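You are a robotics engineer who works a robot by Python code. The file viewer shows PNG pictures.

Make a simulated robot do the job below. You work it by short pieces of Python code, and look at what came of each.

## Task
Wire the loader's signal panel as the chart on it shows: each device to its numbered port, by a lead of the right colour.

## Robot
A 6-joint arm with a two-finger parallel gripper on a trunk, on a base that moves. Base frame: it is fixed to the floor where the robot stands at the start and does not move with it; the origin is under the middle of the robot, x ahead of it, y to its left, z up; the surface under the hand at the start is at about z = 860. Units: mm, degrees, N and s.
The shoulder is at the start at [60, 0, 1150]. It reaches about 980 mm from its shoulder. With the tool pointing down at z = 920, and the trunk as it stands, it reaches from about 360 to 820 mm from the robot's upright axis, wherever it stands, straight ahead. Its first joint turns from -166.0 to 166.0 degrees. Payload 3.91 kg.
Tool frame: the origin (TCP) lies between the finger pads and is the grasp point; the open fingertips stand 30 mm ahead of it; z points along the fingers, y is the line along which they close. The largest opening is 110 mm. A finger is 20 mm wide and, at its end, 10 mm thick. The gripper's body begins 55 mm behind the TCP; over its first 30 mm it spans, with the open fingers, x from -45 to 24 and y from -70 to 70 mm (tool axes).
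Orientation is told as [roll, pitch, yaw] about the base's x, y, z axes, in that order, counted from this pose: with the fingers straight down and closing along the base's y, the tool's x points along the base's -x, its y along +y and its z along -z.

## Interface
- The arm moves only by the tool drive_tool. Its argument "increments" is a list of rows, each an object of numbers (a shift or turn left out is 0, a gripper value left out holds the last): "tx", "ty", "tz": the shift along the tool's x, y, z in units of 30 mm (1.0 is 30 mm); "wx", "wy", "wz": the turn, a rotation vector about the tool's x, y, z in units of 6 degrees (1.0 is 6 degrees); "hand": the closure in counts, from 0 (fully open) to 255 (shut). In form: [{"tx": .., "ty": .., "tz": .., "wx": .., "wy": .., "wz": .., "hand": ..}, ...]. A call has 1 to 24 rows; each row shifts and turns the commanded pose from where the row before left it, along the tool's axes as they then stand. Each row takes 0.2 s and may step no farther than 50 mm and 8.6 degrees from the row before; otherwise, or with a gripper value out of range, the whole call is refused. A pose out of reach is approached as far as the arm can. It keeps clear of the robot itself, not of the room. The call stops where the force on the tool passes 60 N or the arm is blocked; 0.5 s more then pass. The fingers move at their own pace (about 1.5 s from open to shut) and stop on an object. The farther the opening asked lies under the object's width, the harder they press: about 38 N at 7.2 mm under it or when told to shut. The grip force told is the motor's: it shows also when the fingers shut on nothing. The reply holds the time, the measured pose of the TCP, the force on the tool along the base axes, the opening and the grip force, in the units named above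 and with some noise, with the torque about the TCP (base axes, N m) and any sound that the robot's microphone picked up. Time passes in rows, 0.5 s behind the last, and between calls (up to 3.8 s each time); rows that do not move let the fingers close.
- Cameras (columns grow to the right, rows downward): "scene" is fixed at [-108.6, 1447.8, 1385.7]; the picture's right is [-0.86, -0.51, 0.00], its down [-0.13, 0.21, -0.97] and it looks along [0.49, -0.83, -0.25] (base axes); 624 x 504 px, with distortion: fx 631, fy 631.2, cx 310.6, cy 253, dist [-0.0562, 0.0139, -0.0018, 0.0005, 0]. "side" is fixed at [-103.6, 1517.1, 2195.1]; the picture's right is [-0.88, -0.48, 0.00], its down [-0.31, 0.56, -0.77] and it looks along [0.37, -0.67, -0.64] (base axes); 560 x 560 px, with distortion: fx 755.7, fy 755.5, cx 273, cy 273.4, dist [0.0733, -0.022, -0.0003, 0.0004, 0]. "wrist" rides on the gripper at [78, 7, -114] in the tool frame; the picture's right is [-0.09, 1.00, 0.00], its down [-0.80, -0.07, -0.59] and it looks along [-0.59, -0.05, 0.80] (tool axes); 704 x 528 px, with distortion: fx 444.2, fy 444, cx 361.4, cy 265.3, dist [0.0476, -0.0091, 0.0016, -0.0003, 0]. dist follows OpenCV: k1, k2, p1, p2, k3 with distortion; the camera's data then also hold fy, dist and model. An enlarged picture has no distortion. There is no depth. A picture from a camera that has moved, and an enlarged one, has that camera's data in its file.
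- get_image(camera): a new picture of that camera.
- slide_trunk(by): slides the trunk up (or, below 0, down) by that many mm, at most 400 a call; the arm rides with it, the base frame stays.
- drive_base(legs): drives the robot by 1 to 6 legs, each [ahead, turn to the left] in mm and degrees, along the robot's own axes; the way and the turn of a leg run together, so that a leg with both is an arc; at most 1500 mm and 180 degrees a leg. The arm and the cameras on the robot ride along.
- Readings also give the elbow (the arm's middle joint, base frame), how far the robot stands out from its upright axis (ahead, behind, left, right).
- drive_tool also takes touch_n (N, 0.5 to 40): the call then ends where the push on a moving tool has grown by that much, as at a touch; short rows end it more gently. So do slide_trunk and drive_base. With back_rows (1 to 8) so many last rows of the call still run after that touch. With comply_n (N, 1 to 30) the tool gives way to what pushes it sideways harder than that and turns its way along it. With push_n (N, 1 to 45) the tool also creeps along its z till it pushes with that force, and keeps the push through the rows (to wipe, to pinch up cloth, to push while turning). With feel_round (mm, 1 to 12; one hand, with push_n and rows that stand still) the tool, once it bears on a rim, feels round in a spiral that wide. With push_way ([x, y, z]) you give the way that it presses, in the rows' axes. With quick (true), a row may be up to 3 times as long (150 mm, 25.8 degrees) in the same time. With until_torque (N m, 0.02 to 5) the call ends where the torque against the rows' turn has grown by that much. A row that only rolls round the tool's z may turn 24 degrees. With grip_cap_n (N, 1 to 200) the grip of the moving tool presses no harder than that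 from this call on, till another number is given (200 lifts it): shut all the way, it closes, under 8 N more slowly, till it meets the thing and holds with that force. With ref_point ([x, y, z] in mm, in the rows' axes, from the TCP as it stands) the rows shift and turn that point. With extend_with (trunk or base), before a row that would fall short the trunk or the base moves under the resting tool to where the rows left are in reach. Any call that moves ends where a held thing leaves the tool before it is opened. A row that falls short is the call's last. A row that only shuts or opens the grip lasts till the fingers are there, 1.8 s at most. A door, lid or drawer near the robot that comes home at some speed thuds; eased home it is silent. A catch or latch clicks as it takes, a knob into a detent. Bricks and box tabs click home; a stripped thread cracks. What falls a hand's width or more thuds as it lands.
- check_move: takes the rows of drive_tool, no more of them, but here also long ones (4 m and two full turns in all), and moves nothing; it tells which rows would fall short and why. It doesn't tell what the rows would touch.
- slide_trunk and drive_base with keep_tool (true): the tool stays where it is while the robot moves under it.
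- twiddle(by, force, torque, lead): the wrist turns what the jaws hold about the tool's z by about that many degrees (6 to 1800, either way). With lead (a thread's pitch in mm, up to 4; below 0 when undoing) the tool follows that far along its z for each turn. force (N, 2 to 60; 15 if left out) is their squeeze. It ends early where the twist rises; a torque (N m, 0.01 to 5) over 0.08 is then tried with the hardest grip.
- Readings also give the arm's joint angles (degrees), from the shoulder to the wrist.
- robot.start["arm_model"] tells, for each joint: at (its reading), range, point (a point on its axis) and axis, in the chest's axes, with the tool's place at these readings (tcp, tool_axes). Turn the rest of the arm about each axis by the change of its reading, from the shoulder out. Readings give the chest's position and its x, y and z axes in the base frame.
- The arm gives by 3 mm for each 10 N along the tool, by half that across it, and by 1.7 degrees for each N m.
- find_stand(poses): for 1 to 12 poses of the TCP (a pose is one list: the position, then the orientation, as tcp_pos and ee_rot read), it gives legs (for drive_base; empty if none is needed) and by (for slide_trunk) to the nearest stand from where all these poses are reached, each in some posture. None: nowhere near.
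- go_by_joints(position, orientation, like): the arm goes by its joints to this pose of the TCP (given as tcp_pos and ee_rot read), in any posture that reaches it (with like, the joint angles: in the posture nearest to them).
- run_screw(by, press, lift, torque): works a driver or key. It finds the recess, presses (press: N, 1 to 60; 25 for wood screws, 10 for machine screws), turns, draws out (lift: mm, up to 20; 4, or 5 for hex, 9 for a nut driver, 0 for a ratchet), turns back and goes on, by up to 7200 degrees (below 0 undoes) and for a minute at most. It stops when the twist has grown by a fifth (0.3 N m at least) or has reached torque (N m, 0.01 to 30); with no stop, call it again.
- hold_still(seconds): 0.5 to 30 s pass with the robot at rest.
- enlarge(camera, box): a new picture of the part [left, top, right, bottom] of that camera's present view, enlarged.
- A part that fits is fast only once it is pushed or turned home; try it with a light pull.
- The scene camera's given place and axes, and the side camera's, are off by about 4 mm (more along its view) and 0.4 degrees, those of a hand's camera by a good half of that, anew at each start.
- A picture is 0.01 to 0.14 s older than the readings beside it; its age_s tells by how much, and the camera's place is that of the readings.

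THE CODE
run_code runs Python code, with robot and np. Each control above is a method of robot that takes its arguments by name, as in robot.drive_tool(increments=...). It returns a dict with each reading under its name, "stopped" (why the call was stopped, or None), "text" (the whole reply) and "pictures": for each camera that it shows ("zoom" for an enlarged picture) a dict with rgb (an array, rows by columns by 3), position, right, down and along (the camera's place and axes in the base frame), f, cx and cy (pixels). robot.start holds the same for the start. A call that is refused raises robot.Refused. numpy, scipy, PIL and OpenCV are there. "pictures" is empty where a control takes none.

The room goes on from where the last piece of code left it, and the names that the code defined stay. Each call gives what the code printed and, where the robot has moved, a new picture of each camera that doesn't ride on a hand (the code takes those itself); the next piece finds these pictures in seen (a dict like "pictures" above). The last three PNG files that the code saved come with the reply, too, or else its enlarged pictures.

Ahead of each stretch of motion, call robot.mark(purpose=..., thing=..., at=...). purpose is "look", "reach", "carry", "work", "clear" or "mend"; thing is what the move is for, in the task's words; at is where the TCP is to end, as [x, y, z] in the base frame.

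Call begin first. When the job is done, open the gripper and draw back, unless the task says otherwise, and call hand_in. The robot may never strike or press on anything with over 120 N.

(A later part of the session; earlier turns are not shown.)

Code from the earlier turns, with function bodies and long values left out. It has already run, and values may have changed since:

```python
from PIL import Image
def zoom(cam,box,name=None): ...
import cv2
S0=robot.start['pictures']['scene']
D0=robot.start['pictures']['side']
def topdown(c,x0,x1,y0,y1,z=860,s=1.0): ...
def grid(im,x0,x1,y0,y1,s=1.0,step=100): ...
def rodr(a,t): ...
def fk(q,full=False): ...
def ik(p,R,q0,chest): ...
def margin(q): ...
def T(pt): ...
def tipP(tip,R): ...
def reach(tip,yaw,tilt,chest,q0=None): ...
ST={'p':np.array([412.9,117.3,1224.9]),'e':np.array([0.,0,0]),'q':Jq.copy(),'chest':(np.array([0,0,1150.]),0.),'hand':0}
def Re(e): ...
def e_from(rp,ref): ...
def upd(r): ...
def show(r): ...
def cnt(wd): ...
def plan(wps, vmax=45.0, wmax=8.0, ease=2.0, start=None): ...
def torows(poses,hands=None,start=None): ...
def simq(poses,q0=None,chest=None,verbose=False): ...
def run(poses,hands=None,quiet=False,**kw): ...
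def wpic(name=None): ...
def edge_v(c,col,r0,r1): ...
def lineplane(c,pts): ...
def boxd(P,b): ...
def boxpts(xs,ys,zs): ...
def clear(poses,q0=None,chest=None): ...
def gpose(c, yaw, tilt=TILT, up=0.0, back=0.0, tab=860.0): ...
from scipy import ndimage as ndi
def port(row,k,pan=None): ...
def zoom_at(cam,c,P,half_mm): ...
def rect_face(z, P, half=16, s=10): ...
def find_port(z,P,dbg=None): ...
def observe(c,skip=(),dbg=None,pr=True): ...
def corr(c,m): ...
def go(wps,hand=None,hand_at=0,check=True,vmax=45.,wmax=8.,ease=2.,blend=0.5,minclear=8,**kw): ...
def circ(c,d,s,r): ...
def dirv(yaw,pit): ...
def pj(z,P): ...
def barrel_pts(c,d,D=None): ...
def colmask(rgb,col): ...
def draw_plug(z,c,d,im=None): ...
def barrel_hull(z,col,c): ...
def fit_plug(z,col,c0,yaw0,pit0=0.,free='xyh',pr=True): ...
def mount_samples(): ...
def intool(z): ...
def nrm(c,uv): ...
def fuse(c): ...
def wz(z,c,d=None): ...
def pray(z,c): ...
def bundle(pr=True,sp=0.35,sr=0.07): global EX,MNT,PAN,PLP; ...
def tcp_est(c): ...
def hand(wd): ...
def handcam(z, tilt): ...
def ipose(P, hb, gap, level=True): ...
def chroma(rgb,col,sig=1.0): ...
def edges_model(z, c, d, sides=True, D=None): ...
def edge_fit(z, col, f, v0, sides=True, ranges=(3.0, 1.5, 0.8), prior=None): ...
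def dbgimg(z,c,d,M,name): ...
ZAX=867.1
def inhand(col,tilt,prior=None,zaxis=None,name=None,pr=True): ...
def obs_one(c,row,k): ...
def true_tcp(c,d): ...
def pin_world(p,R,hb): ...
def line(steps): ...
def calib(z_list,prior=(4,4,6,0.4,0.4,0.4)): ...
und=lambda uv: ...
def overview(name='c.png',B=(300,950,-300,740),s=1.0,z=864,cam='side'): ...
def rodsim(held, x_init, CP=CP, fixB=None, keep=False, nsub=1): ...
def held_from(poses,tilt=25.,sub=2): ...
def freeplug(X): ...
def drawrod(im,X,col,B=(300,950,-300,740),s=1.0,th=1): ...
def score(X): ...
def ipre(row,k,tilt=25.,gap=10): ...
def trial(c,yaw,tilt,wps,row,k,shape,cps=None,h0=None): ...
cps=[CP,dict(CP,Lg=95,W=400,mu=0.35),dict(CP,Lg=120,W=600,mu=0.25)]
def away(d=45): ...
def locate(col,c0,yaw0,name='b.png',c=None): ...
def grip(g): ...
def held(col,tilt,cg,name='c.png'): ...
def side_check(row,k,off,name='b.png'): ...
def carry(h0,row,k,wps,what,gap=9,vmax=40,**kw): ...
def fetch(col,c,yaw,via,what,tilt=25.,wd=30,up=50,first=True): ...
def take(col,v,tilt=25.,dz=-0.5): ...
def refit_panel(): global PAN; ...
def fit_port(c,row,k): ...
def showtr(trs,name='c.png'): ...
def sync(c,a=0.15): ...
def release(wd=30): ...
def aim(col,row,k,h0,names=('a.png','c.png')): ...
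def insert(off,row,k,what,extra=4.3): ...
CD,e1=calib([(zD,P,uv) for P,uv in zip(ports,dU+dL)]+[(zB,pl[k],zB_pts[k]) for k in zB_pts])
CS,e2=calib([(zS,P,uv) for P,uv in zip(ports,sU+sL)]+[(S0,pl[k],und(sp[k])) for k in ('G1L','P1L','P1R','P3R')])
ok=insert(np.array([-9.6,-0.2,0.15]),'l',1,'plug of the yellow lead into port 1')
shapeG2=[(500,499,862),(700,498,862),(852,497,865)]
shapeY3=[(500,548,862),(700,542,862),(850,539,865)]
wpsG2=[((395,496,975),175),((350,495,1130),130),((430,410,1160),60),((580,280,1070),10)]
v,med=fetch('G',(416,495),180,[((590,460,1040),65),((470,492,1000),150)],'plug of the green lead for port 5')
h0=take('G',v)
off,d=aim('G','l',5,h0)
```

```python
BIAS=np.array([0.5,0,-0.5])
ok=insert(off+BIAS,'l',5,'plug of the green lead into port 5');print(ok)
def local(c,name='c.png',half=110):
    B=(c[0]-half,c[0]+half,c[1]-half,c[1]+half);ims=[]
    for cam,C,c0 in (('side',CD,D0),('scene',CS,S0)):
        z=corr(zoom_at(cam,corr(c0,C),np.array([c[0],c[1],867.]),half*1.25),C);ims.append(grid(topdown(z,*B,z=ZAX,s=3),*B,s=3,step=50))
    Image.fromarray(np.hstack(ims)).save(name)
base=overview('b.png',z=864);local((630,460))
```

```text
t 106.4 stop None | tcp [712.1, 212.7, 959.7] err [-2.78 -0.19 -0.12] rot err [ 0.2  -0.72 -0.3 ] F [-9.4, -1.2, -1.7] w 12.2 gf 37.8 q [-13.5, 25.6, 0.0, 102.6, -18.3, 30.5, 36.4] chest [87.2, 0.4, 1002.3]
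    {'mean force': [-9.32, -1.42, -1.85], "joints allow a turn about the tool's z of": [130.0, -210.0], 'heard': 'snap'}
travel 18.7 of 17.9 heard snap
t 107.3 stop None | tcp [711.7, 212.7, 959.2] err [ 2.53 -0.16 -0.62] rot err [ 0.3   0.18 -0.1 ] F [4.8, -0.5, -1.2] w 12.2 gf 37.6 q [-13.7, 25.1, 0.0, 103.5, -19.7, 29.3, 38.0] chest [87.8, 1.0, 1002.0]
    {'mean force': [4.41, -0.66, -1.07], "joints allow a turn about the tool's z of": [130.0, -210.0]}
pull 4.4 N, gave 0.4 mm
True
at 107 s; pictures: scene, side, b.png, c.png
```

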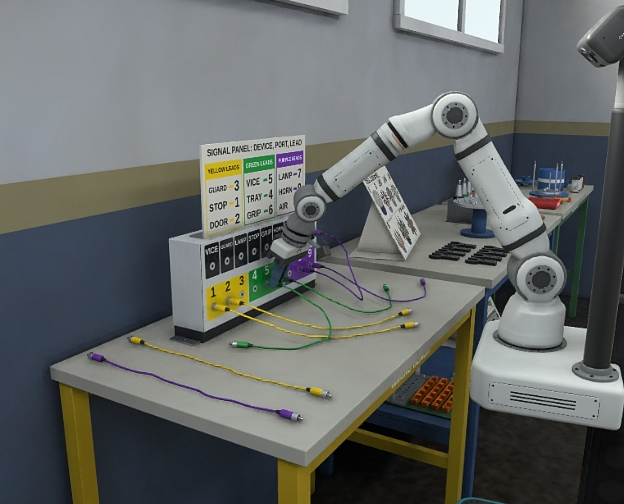

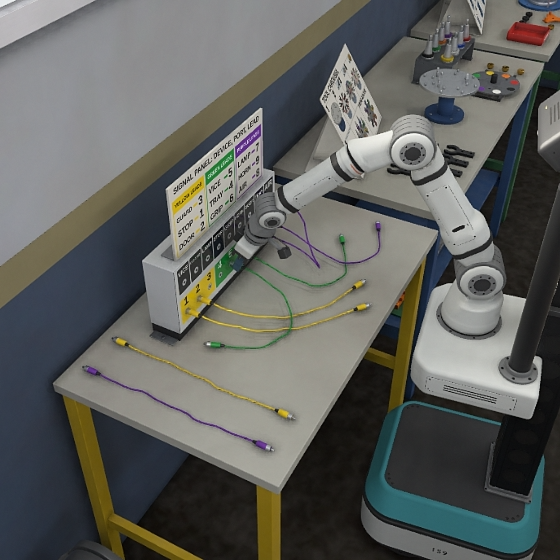

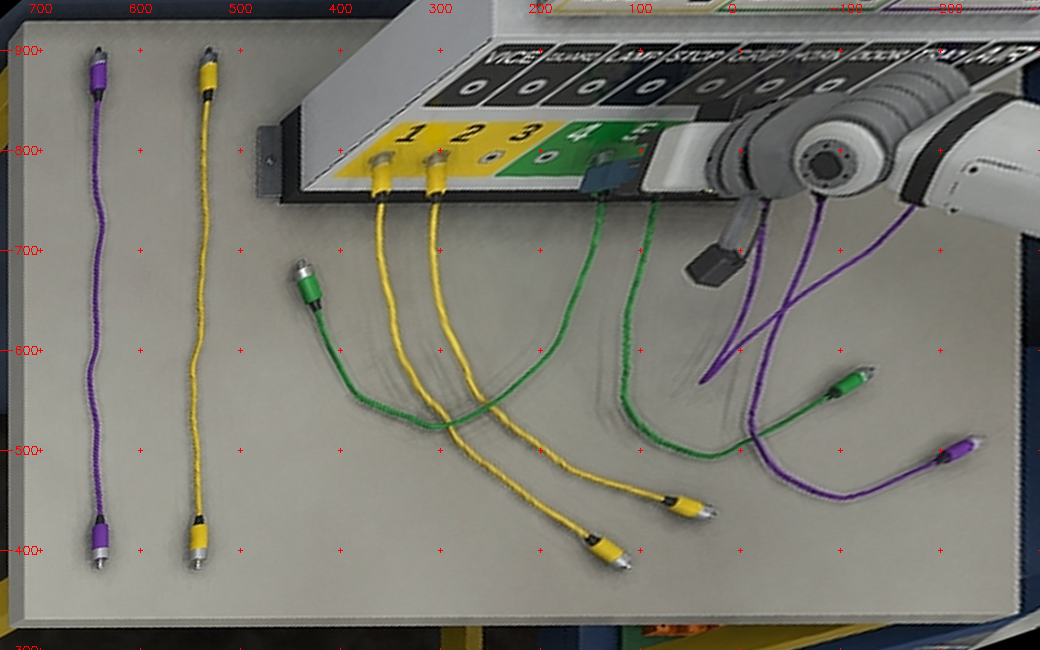

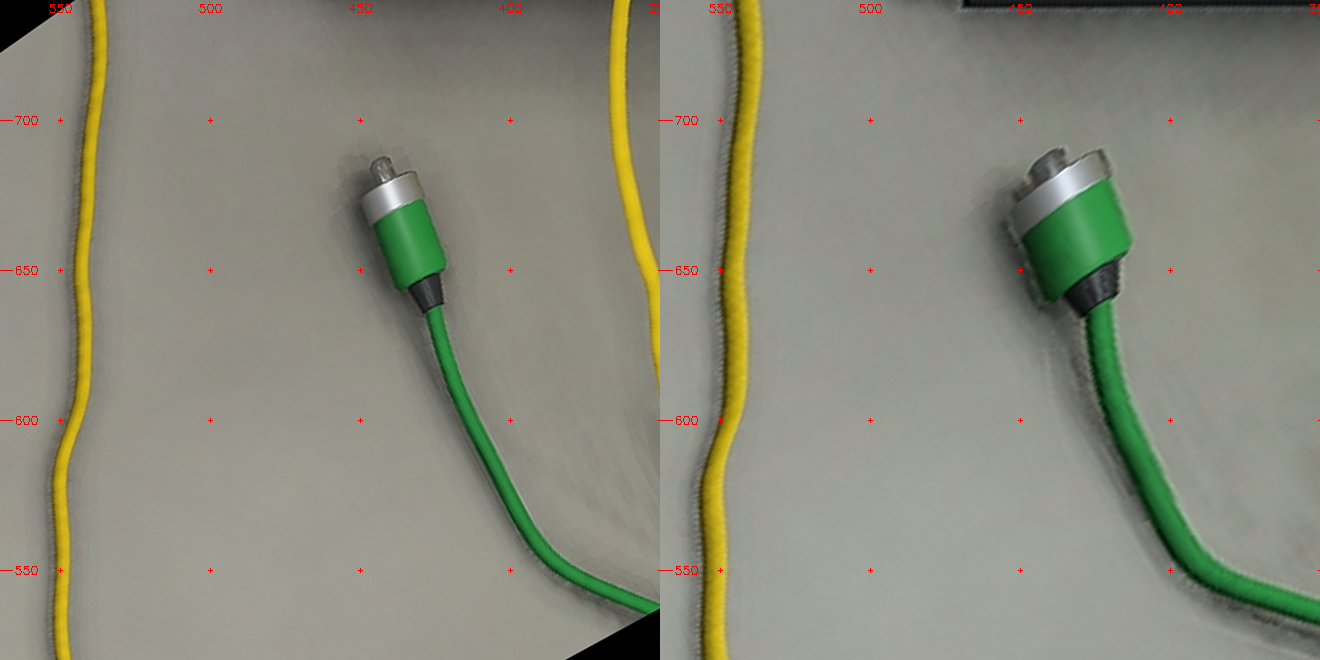

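```python
def trace(col,start,dirn,length=300,step=10,boxes=None):
    # follow a cable in 3D through both fixed cameras
    zz=[corr(zoom('scene',boxes[0]),CS),corr(zoom('side',boxes[1]),CD)];D=[]
    for z in zz:
        m=colmask(z['rgb'],col);D.append(ndi.distance_transform_edt(~m)-ndi.distance_transform_edt(m).clip(0,3))
    p=np.array(start,float);d=np.array(dirn,float);out=[p]
    for i in range(int(length/step)):
        best=None;a=np.cross(d,[0,0,1.]);a/=np.linalg.norm(a);b=np.cross(d,a)
        g=np.linspace(-0.5,0.5,21);U,V=[x.ravel() for x in np.meshgrid(g,g)]
        dd=d+U[:,None]*a+V[:,None]*b;dd/=np.linalg.norm(dd,axis=1)[:,None];cost=6*(U**2+V**2)
        for k in (1,1.8):
            Q=p+step*k*dd
            for z,dt in zip(zz,D):u=pj(z,Q);cost=cost+ndi.map_coordinates(dt,[u[:,1],u[:,0]],order=1,mode='nearest')/k
        d=dd[cost.argmin()];p=p+step*d;out.append(p)
    return np.array(out),zz
bx=([190,270,360,380],[160,260,320,380])
Y2c,zz=trace('Y',port('l',1)+[-46,0,0],[-1,0,-0.05],240,boxes=bx);print(np.round(Y2c[::2]))
G2c,_=trace('G',[637,428,867],[-0.95,-0.28,-0.05],240,boxes=bx);print(np.round(G2c[::2]))
for z,nm in zip(zz,('a.png','b.png')):
    im=z['rgb'].copy()
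    for u in pj(z,np.vstack([Y2c,G2c])):cv2.circle(im,(int(u[0]),int(u[1])),1,(255,0,0),-1)
    Image.fromarray(im).save(nm)
```

```text
[[697. 422. 936.]
 [677. 421. 932.]
 [658. 416. 928.]
 [642. 407. 921.]
 [628. 395. 913.]
 [614. 384. 904.]
 [599. 374. 896.]
 [584. 362. 889.]
 [571. 349. 882.]
 [558. 334. 876.]
 [546. 320. 873.]
 [533. 304. 870.]
 [519. 291. 866.]]
[[637. 428. 867.]
 [619. 420. 866.]
 [601. 412. 865.]
 [583. 402. 865.]
 [566. 392. 864.]
 [551. 379. 865.]
 [542. 361. 866.]
 [533. 343. 868.]
 [525. 325. 868.]
 [522. 305. 868.]
 [527. 286. 869.]
 [535. 268. 870.]
 [545. 251. 867.]]
at 107 s; pictures: a.png, b.png
```

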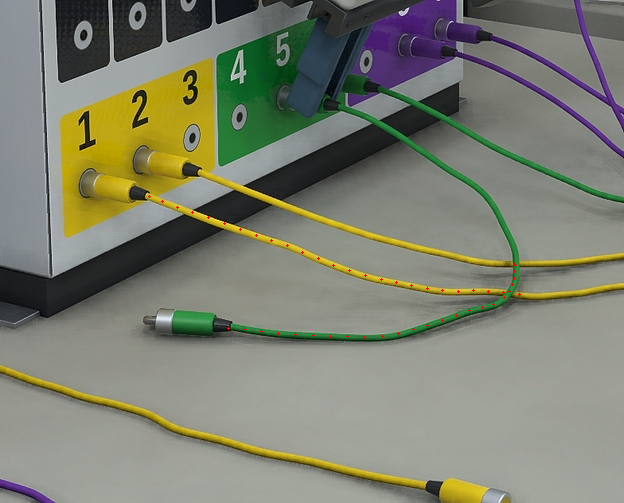

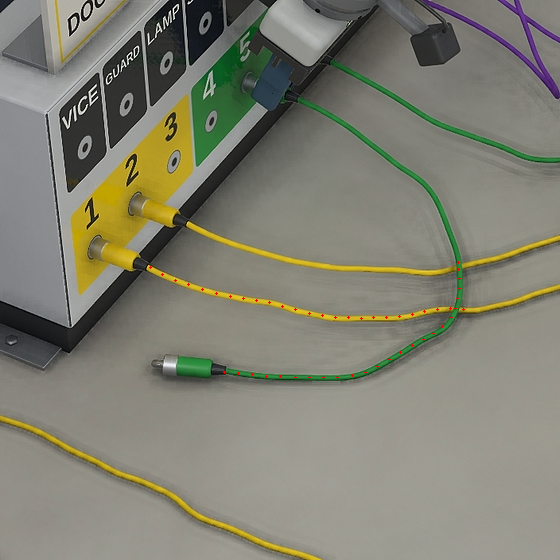

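```python
release(25)
c=np.array([658,435.]);yw=16;left=dirv(yw+90,0)
g=gpose(c,yw);pre=gpose(c+20*left[:2],yw,up=50)
robot.mark(purpose='reach',thing='plug of the green lead for VICE',at=list(map(float,g[0])))
r=go([away(45),((660,340,1040),(6,25,0)),(pre[0]+[-5,4,62],(14,25,0)),pre])
v,med=locate('G',c,yw)
```

```text
t 109.0 stop None | tcp [710.8, 212.1, 960.1] err [ 1.63 -0.76  0.28] rot err [ 0.3   0.18 -0.1 ] F [0.3, -0.3, 0.4] w 25.1 gf 0.1 q [-13.6, 25.3, 0.0, 103.4, -19.7, 29.3, 37.9] chest [87.9, 0.0, 1001.1]
    {'mean force': [-0.17, 0.18, -0.01], "joints allow a turn about the tool's z of": [130.0, -210.0]}
{'n': 11, 'err': np.float64(0.0), 'margin': 43, 'j6min': 30, 'dq': 4, 'qend': array([-36.,  35.,  90., -21.,  35.,  45.]), 'clear': {'hand-panel': (20, 0), 'hand-chart': (55, 1)}}
t 111.6 stop None | tcp [642.4, 451.4, 941.6] err [ 0.18  0.12 -1.02] rot err [ 0.2  0.3 -0.3] F [0.1, 0.3, 0.6] w 25.1 gf 0.0 q [-36.1, 34.9, 0.0, 89.9, -21.8, 34.9, 45.1] chest [87.9, 0.0, 1001.1]
    {"joints allow a turn about the tool's z of": [120.0, -210.0]}
plug [656.38 431.95  20.63] med 0.037 hull [657.16 432.19  20.16]
at 112 s; pictures: scene, side, a.png, b.png
```

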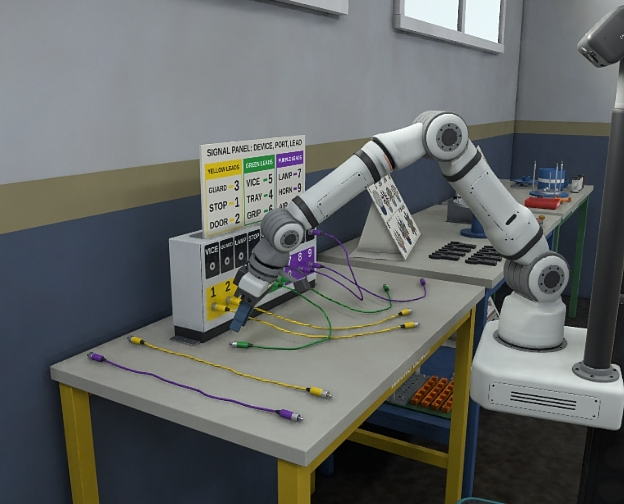

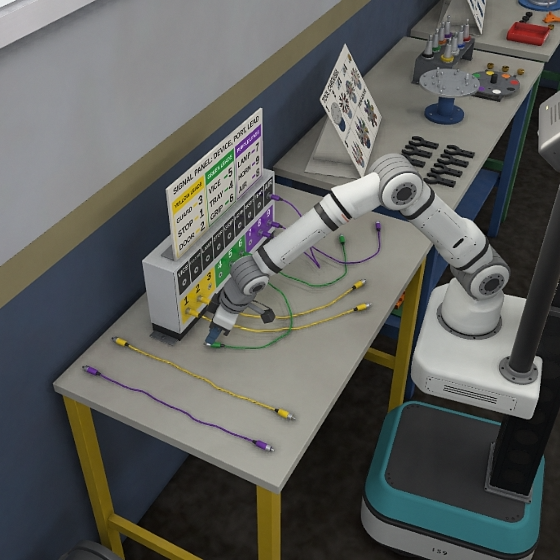

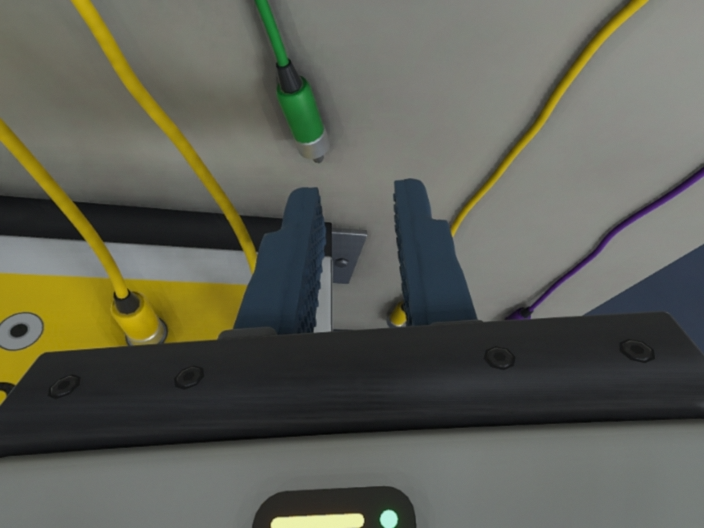

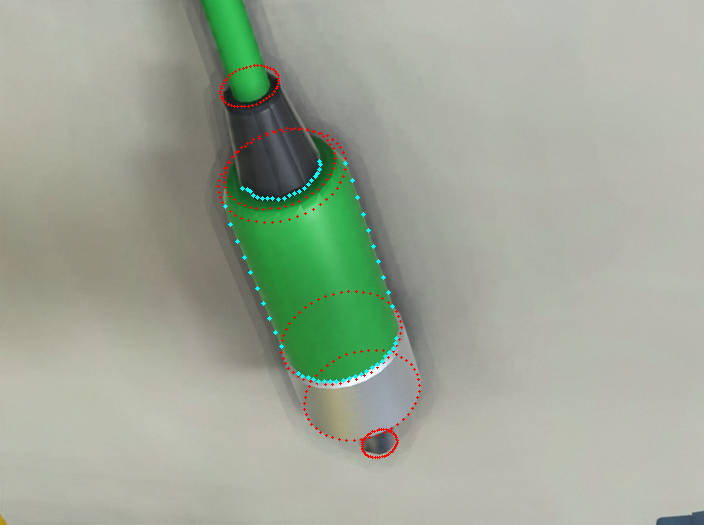

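```python
def grip(g,via=()):
    P=plan(list(via)+[g],vmax=22);info=clear(P);print(info)
    assert info['err']<1 and all(v[0]>=8 for v in info['clear'].values())
    r=run(P);assert not r['stopped'] and abs(r['ft_force'][2])<6
    r=hand(0);c=wpic();sync(c);return c
g=gpose(v[:2],17,up=-0.1)
cg=grip(g,via=[gpose(v[:2]+1.0*left[:2],17,up=20)])
h0=held('G',25.,cg)
assert 11.5<ST['r']['width']<13.2
r=carry(h0,'u',1,[((638,450,945),15),((645,448,1030),6)],'plug of the green lead into VICE',gap=10)
off,d=aim('G','u',1,h0);side_check('u',1,off+BIAS)
```

```text
{'n': 5, 'err': np.float64(0.0), 'margin': 52, 'j6min': 28, 'dq': 3, 'qend': array([-34.,  37.,  95., -24.,  28.,  46.]), 'clear': {}}
t 112.9 stop None | tcp [647.3, 428.6, 893.2] err [ 1.13 -0.23  0.68] rot err [-0.1 -0.1  0.1] F [-0.4, -0.2, -0.1] w 25.1 gf 0.0 q [-33.9, 37.1, 0.0, 94.7, -23.4, 27.6, 45.2] chest [87.9, 0.1, 1001.1]
    {"joints allow a turn about the tool's z of": [120.0, -210.0]}
t 113.7 stop None | tcp [647.0, 427.5, 894.3] err [ 0.83 -1.33  1.78] rot err [-0.1 -0.1  0.1] F [0.5, -0.7, -0.7] w 12.4 gf 37.6 q [-33.9, 37.1, 0.0, 94.6, -23.4, 27.7, 45.2] chest [87.9, 0.1, 1001.1]
    {'mean force': [-0.16, 0.35, 0.11], "joints allow a turn about the tool's z of": [120.0, -210.0]}
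in hand [ 13.85  -0.44 -27.52] yaw 1.6 pitch 0.0 med 0.08
{'n': 8, 'err': np.float64(0.0), 'margin': 53, 'j6min': 29, 'dq': 6, 'qend': array([-33.,  33.,  75., -20.,  55.,  51.]), 'clear': {'hand-panel': (57, 7), 'hand-chart': (57, 7)}}
t 115.7 stop None | tcp [684.7, 421.3, 1053.7] err [-2.21  0.29 -1.48] rot err [ 0.25 -0.2  -0.1 ] F [0.6, -0.4, -0.3] w 12.1 gf 37.7 q [-32.8, 32.5, 0.0, 75.5, -20.0, 54.7, 50.8] chest [88.0, 0.2, 1001.1]
    {"joints allow a turn about the tool's z of": [120.0, -220.0]}
in hand [ 13.8   -0.21 -27.58] yaw 0.1 pitch 2.4 med 0.05
ports seen [(1, [-0.3, -0.7], 0.97), (2, [-0.6, -0.7], 0.97), (3, [-1.0, -0.6], 0.96)]
pin - port [-11.35  -0.14   0.34] axis yaw 0.2 pitch 1.7 err [-0.79  0.34 -0.21]
at 116 s; pictures: scene, side, a.png, c.png, b.png
```

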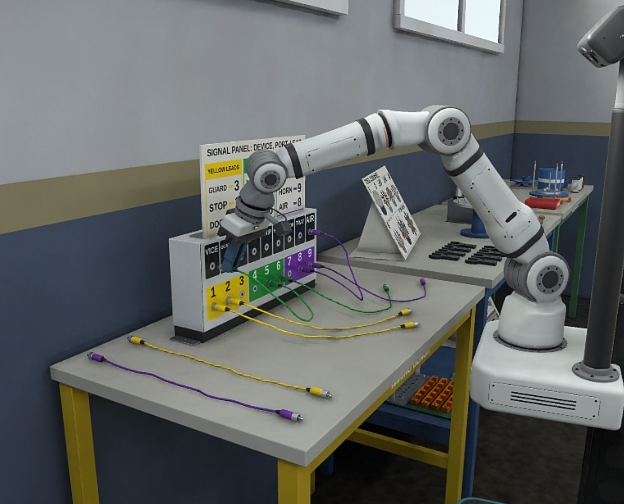

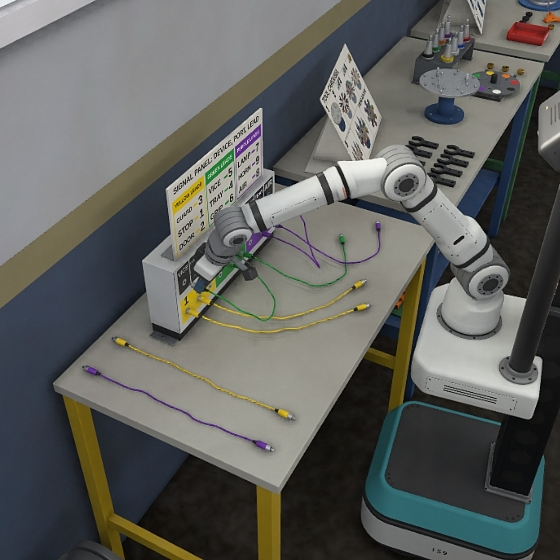

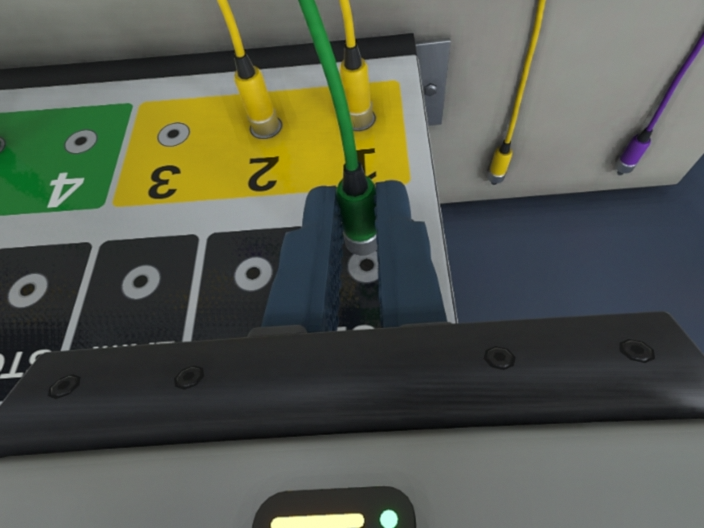

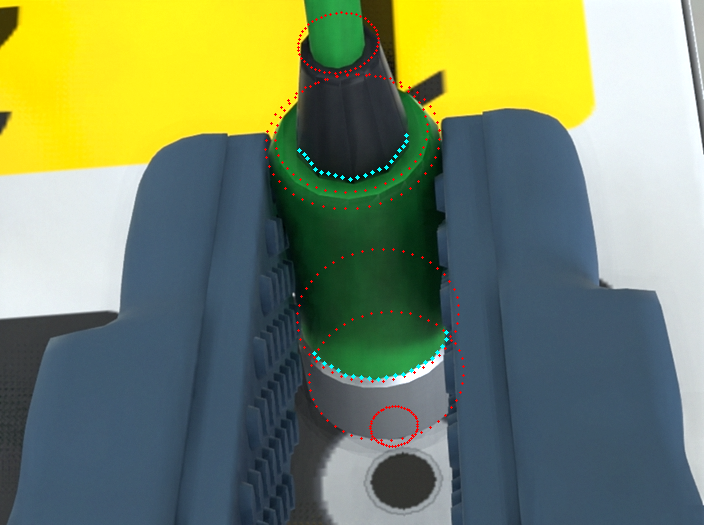

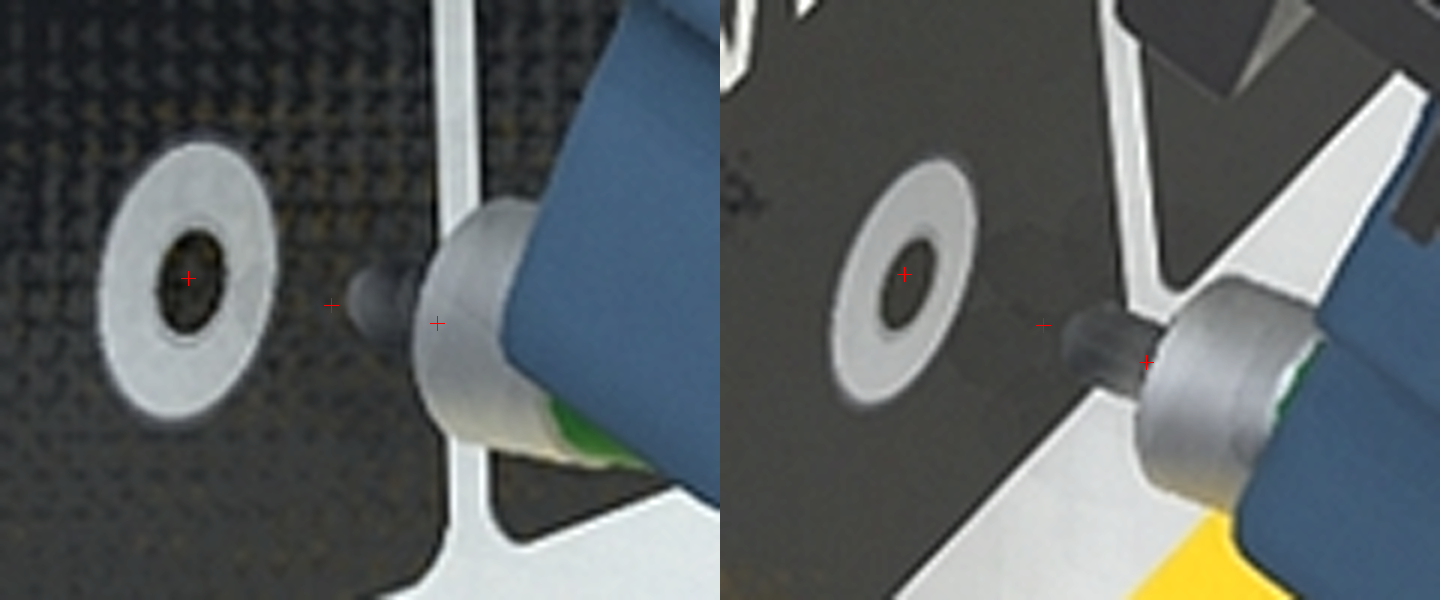

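```python
ok=insert(np.array([-12.2,-0.15,0.65]),'u',1,'plug of the green lead into VICE');print(ok)
base=overview('b.png',z=864)
G2c,zz=trace('G',port('u',1)+[-46,0,0],[-1,-0.1,-0.1],420,boxes=([190,240,360,370],[160,230,320,370]));print(np.round(G2c[::2]).tolist())
showtr([[trial((411,544),180,25,[((390,544,975),175),((350,560,1130),130),((420,520,1170),60),((580,370,1090),10)],'l',3,shapeY3,cps=cps)],
 [trial((411,544),180,25,[((390,544,975),175),((330,570,1130),130),((400,540,1180),60),((570,380,1100),10)],'l',3,shapeY3,cps=cps)]])
```

```text
t 118.1 stop None | tcp [708.7, 420.8, 1055.0] err [-3.87 -0.66  0.88] rot err [-0.   -0.76 -0.28] F [-10.8, -6.0, -0.4] w 12.3 gf 37.7 q [-31.4, 35.9, 0.0, 69.6, -18.7, 57.3, 48.3] chest [87.7, 0.1, 1001.0]
    {'mean force': [-10.61, -4.47, -0.04], "joints allow a turn about the tool's z of": [120.0, -220.0], 'heard': 'snap'}
travel 23.0 of 22.2 heard snap
t 119.0 stop None | tcp [708.4, 420.7, 1054.6] err [ 2.1  -0.74  0.48] rot err [-0.1   0.04 -0.18] F [3.2, -2.0, -1.4] w 12.3 gf 38.6 q [-31.6, 35.3, 0.0, 70.7, -19.5, 56.3, 49.2] chest [88.2, 0.5, 1001.4]
    {'mean force': [3.55, -2.33, -1.31], "joints allow a turn about the tool's z of": [120.0, -220.0]}
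pull 3.5 N, gave 0.3 mm
True
[[697.0, 422.0, 1028.0], [677.0, 422.0, 1023.0], [659.0, 420.0, 1016.0], [640.0, 418.0, 1008.0], [623.0, 417.0, 999.0], [603.0, 416.0, 994.0], [585.0, 422.0, 1000.0], [570.0, 431.0, 1008.0], [553.0, 440.0, 1016.0], [542.0, 452.0, 1028.0], [533.0, 464.0, 1041.0], [526.0, 476.0, 1054.0], [519.0, 489.0, 1068.0], [511.0, 502.0, 1082.0], [502.0, 514.0, 1094.0], [491.0, 529.0, 1102.0], [482.0, 546.0, 1100.0], [470.0, 561.0, 1103.0], [462.0, 574.0, 1116.0], [451.0, 590.0, 1120.0], [441.0, 606.0, 1125.0], [430.0, 623.0, 1130.0]]
[(array([638., 517., 866.]), 15), (array([645., 523., 866.]), 20), (array([629., 509., 866.]), 15)] {'n': 31, 'err': np.float64(0.0), 'margin': 38, 'j6min': 35, 'dq': 9, 'clear': {'hand-panel': (35, 30)}}
[(array([611., 521., 866.]), 21), (array([617., 527., 866.]), 23), (array([605., 515., 866.]), 23)] {'n': 32, 'err': np.float64(0.0), 'margin': 38, 'j6min': 35, 'dq': 9, 'clear': {'hand-panel': (35, 31)}}
   regrasp [638. 517. 866.] 15 (array([-41.45,  43.25,  82.96, -24.99,  35.67,  53.77]), np.float64(0.0), 64)
   regrasp [611. 521. 866.] 21 (array([-42.84,  40.79,  87.71, -24.24,  32.06,  49.51]), np.float64(0.0), 59)
at 119 s; pictures: scene, side, b.png, c.png
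```

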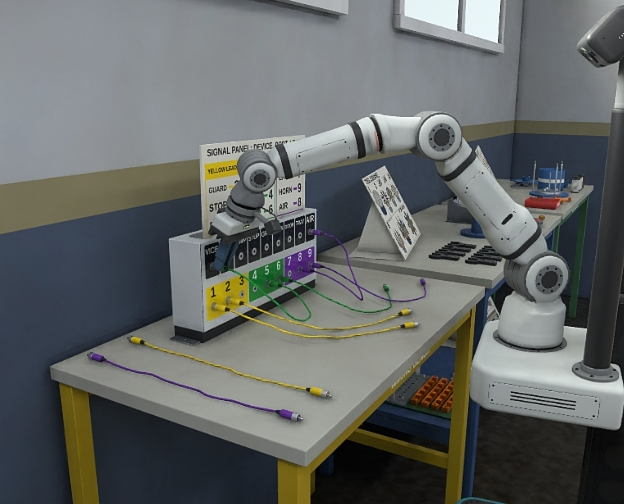

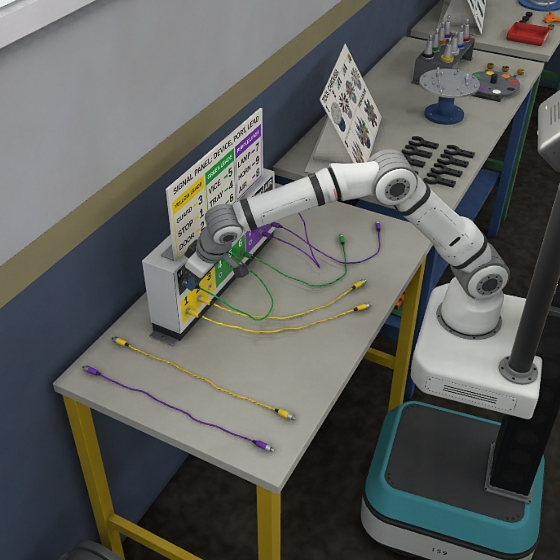

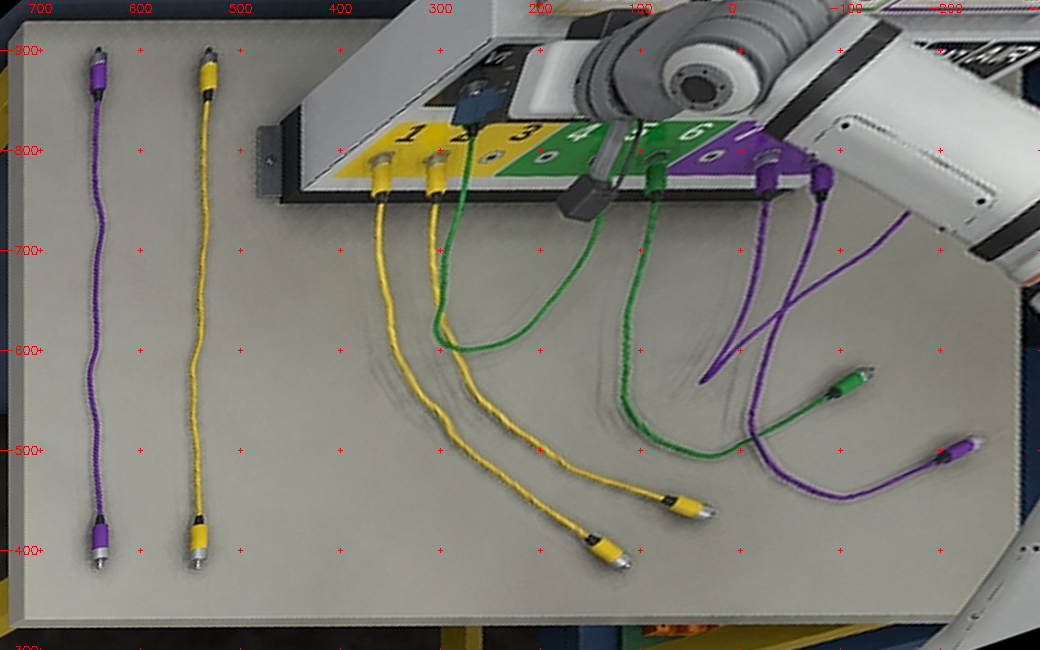

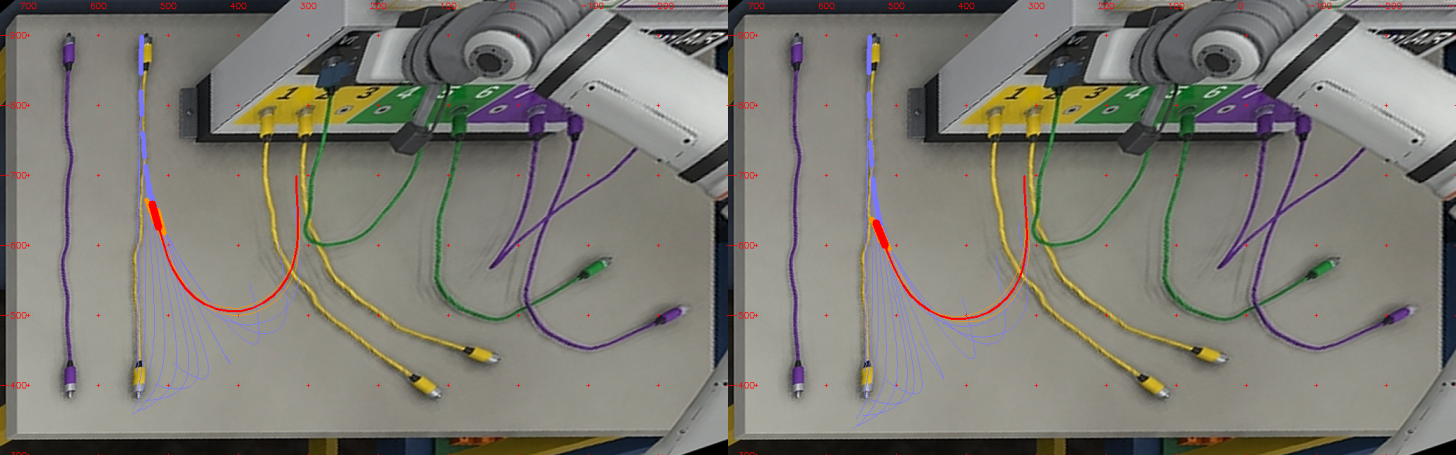

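```python
release(30)
v,med=fetch('Y',(411,544),180,[((600,480,1100),60),((465,540,1010),150)],'plug of the yellow lead for port 3')
assert med<0.12
v[2]=v[2]%360
h0=take('Y',v)
assert 11.5<ST['r']['width']<13.2
r=carry(h0,'l',3,[((390,544,975),175),((335,570,1130),130),((400,545,1180),60),((575,375,1110),10),((645,322,1020),1)],'plug of the yellow lead into port 3',gap=10,vmax=44)
off,d=aim('Y','l',3,h0);side_check('l',3,off+BIAS)
```

```text
t 120.2 stop None | tcp [707.6, 422.0, 1053.6] err [ 1.3   0.56 -0.52] rot err [-0.    0.04 -0.08] F [-0.2, 0.5, 0.3] w 30.0 gf 0.0 q [-31.5, 35.2, 0.0, 70.9, -19.3, 56.1, 49.0] chest [87.7, 0.7, 1001.5]
    {'mean force': [0.26, -0.14, -0.21], "joints allow a turn about the tool's z of": [120.0, -220.0]}
{'n': 26, 'err': np.float64(0.0), 'margin': 37, 'j6min': 50, 'dq': 10, 'qend': array([ -47.,   43.,   75.,   21.,   78., -132.]), 'clear': {'hand-panel': (56, 0), 'hand-chart': (42, 0)}}
t 123.2 stop None | tcp [562.8, 501.6, 1088.8] err [ 1.42  0.49 -0.2 ] rot err [ 0.29 -0.2  -0.2 ] F [-0.1, 0.1, -0.8] w 30.0 gf 0.1 q [-35.5, 26.0, 0.0, 80.6, 19.5, 55.6, -49.8] chest [87.8, 0.9, 1001.4]
    {"joints allow a turn about the tool's z of": [220.0, -120.0]}
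t 126.1 stop None | tcp [422.4, 546.1, 942.5] err [ 0.72  2.1  -0.12] rot err [-0.1  0.2  0.2] F [0.2, 0.0, 0.0] w 30.0 gf 0.1 q [-46.6, 43.2, 0.0, 74.5, 21.1, 78.0, -131.2] chest [88.7, 1.4, 1000.8]
    {"joints allow a turn about the tool's z of": [300.0, -40.0]}
plug [410.37 543.79 179.15] med 0.060 hull [409.59 543.73 178.16]
{'n': 5, 'err': np.float64(0.0), 'margin': 38, 'j6min': 72, 'dq': 2, 'qend': array([ -47.,   46.,   78.,   22.,   72., -133.]), 'clear': {}}
t 127.5 stop None | tcp [420.4, 544.2, 893.3] err [-0.65  0.57  0.78] rot err [-0.05  0.2   0.2 ] F [-0.6, -0.4, -0.7] w 30.0 gf 0.0 q [-46.6, 46.1, 0.0, 77.4, 21.8, 72.4, -132.9] chest [88.8, 1.4, 1000.8]
    {"joints allow a turn about the tool's z of": [300.0, -40.0]}
t 128.3 stop None | tcp [419.9, 543.9, 893.8] err [-1.15  0.27  1.28] rot err [0.15 0.   0.  ] F [0.1, -0.8, 2.2] w 11.9 gf 37.8 q [-46.6, 45.9, 0.0, 77.8, 21.7, 72.0, -132.9] chest [88.7, 1.3, 1000.8]
    {'mean force': [-0.04, -0.06, 0.5], "joints allow a turn about the tool's z of": [300.0, -40.0]}
in hand [ 10.56  -0.2  -26.09] yaw 1.2 pitch 0.0 med 0.11
{'n': 31, 'err': np.float64(0.0), 'margin': 38, 'j6min': 35, 'dq': 9, 'qend': array([-25.,  29.,  97., -24.,  35.,  51.]), 'clear': {'hand-panel': (35, 30)}}
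t 132.0 stop None | tcp [377.8, 556.3, 1179.2] err [1.24 1.36 2.68] rot err [0.18 0.3  0.3 ] F [0.7, -0.3, -1.2] w 12.0 gf 37.9 q [-56.1, 14.1, 0.0, 84.2, 5.8, 57.0, -13.1] chest [88.8, 1.3, 1000.8]
    {"joints allow a turn about the tool's z of": [180.0, -160.0]}
t 135.7 stop None | tcp [691.9, 317.2, 961.2] err [ 1.25  0.19 -0.54] rot err [ 0.35 -0.2   0.1 ] F [-0.6, -0.4, 0.1] w 12.0 gf 37.0 q [-24.4, 29.3, 0.0, 96.4, -23.4, 35.5, 50.1] chest [88.8, 1.4, 1000.8]
    {"joints allow a turn about the tool's z of": [120.0, -220.0]}
in hand [ 10.44   0.02 -26.26] yaw 0.7 pitch 1.1 med 0.07
ports seen [(3, [-0.4, -0.3], 0.96), (4, [-0.3, -0.2], 0.97)]
pin - port [-8.98  0.85 -0.77] axis yaw 0.7 pitch 0.3 err [ 0.97  0.83 -0.64]
at 136 s; pictures: scene, side, a.png, c.png, b.png
```

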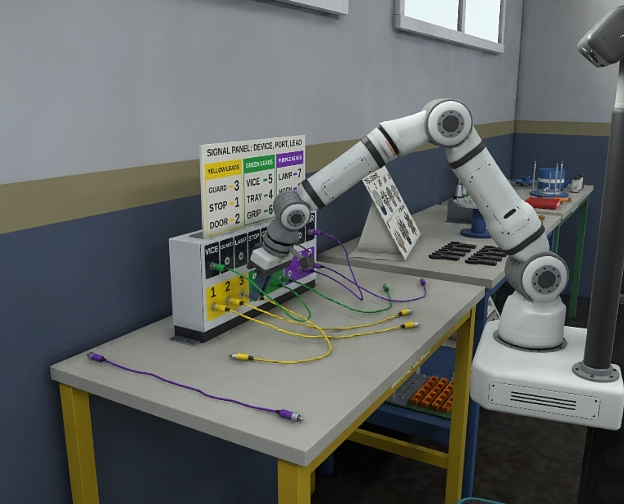

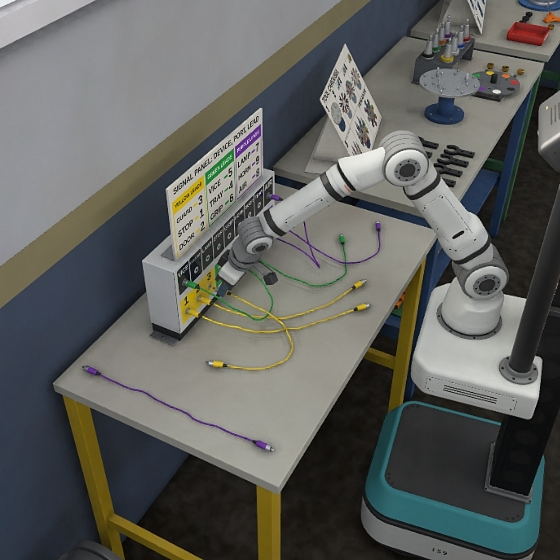

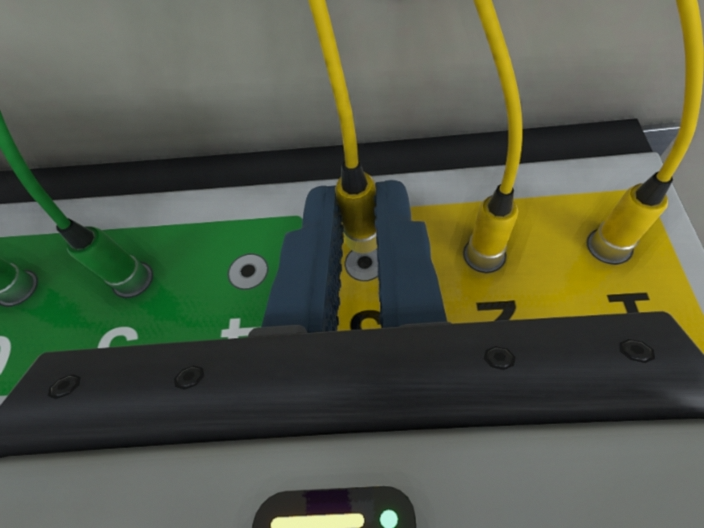

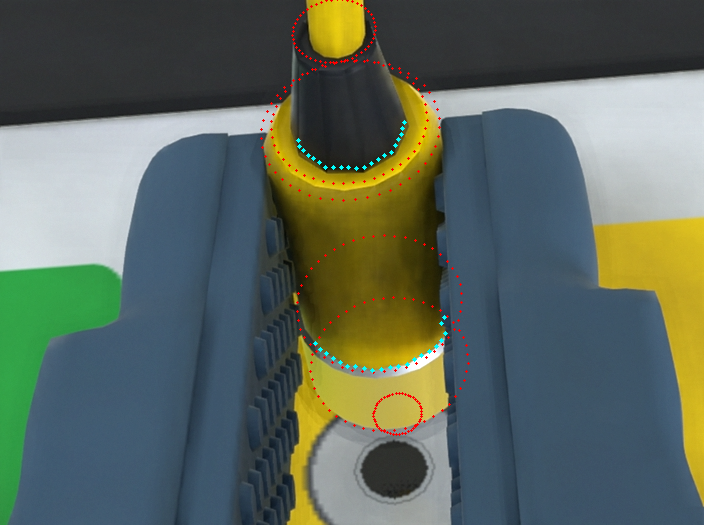

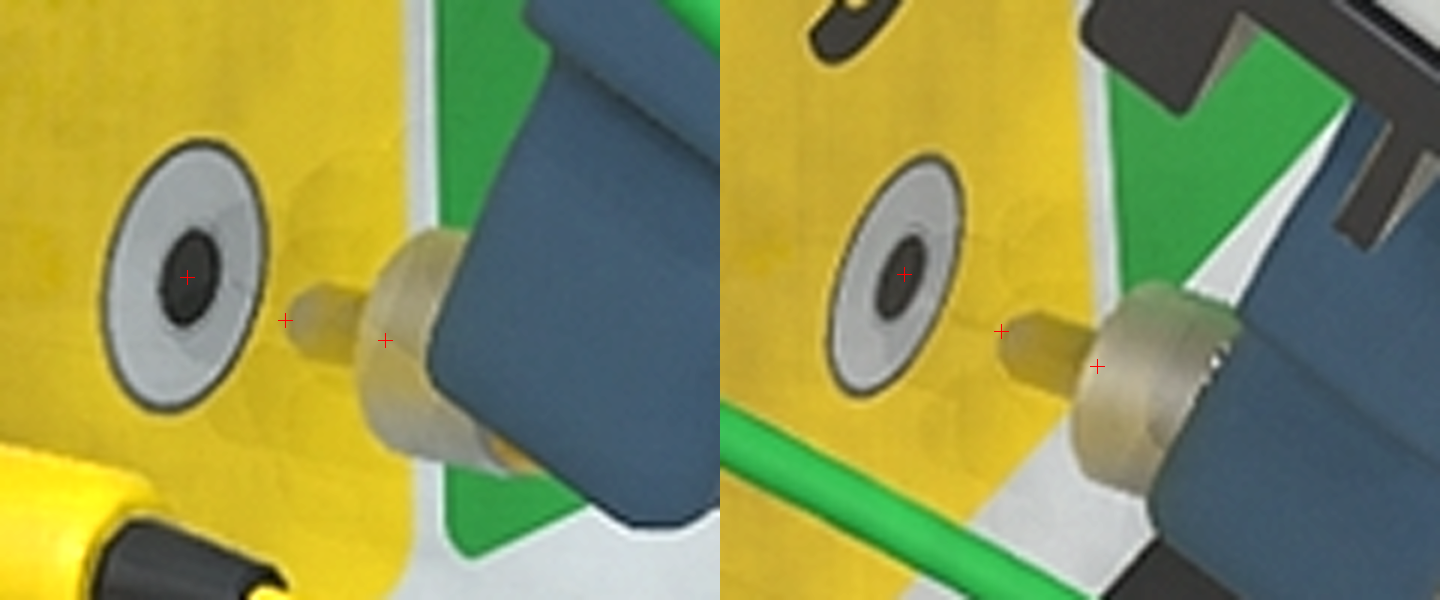

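```python
ok=insert(off+[0.2,0,-0.2],'l',3,'plug of the yellow lead into port 3');print(ok)
base=overview('b.png',z=864);local((610,480))
zoom('scene',[200,250,350,375],'a.png');
```

```text
t 137.9 stop None | tcp [712.1, 316.9, 962.0] err [-2.37  0.18 -0.25] rot err [ 0.18 -0.76 -0.32] F [-9.7, 0.3, -3.4] w 12.0 gf 38.2 q [-23.2, 31.5, 0.0, 92.2, -21.2, 37.6, 46.9] chest [88.2, 1.5, 1000.7]
    {'mean force': [-9.61, 0.37, -3.54], "joints allow a turn about the tool's z of": [120.0, -220.0], 'heard': 'snap'}
travel 20.2 of 18.8 heard snap
t 138.8 stop None | tcp [711.9, 316.9, 961.6] err [ 3.27  0.21 -0.65] rot err [-0.02 -0.16 -0.22] F [2.2, 0.0, -5.3] w 12.0 gf 37.2 q [-23.3, 31.1, 0.0, 92.9, -22.2, 36.8, 48.0] chest [88.4, 1.6, 1001.2]
    {'mean force': [2.44, -0.54, -4.66], "joints allow a turn about the tool's z of": [120.0, -220.0]}
pull 2.4 N, gave 0.2 mm
True
at 139 s; pictures: scene, side, b.png, c.png, a.png
```

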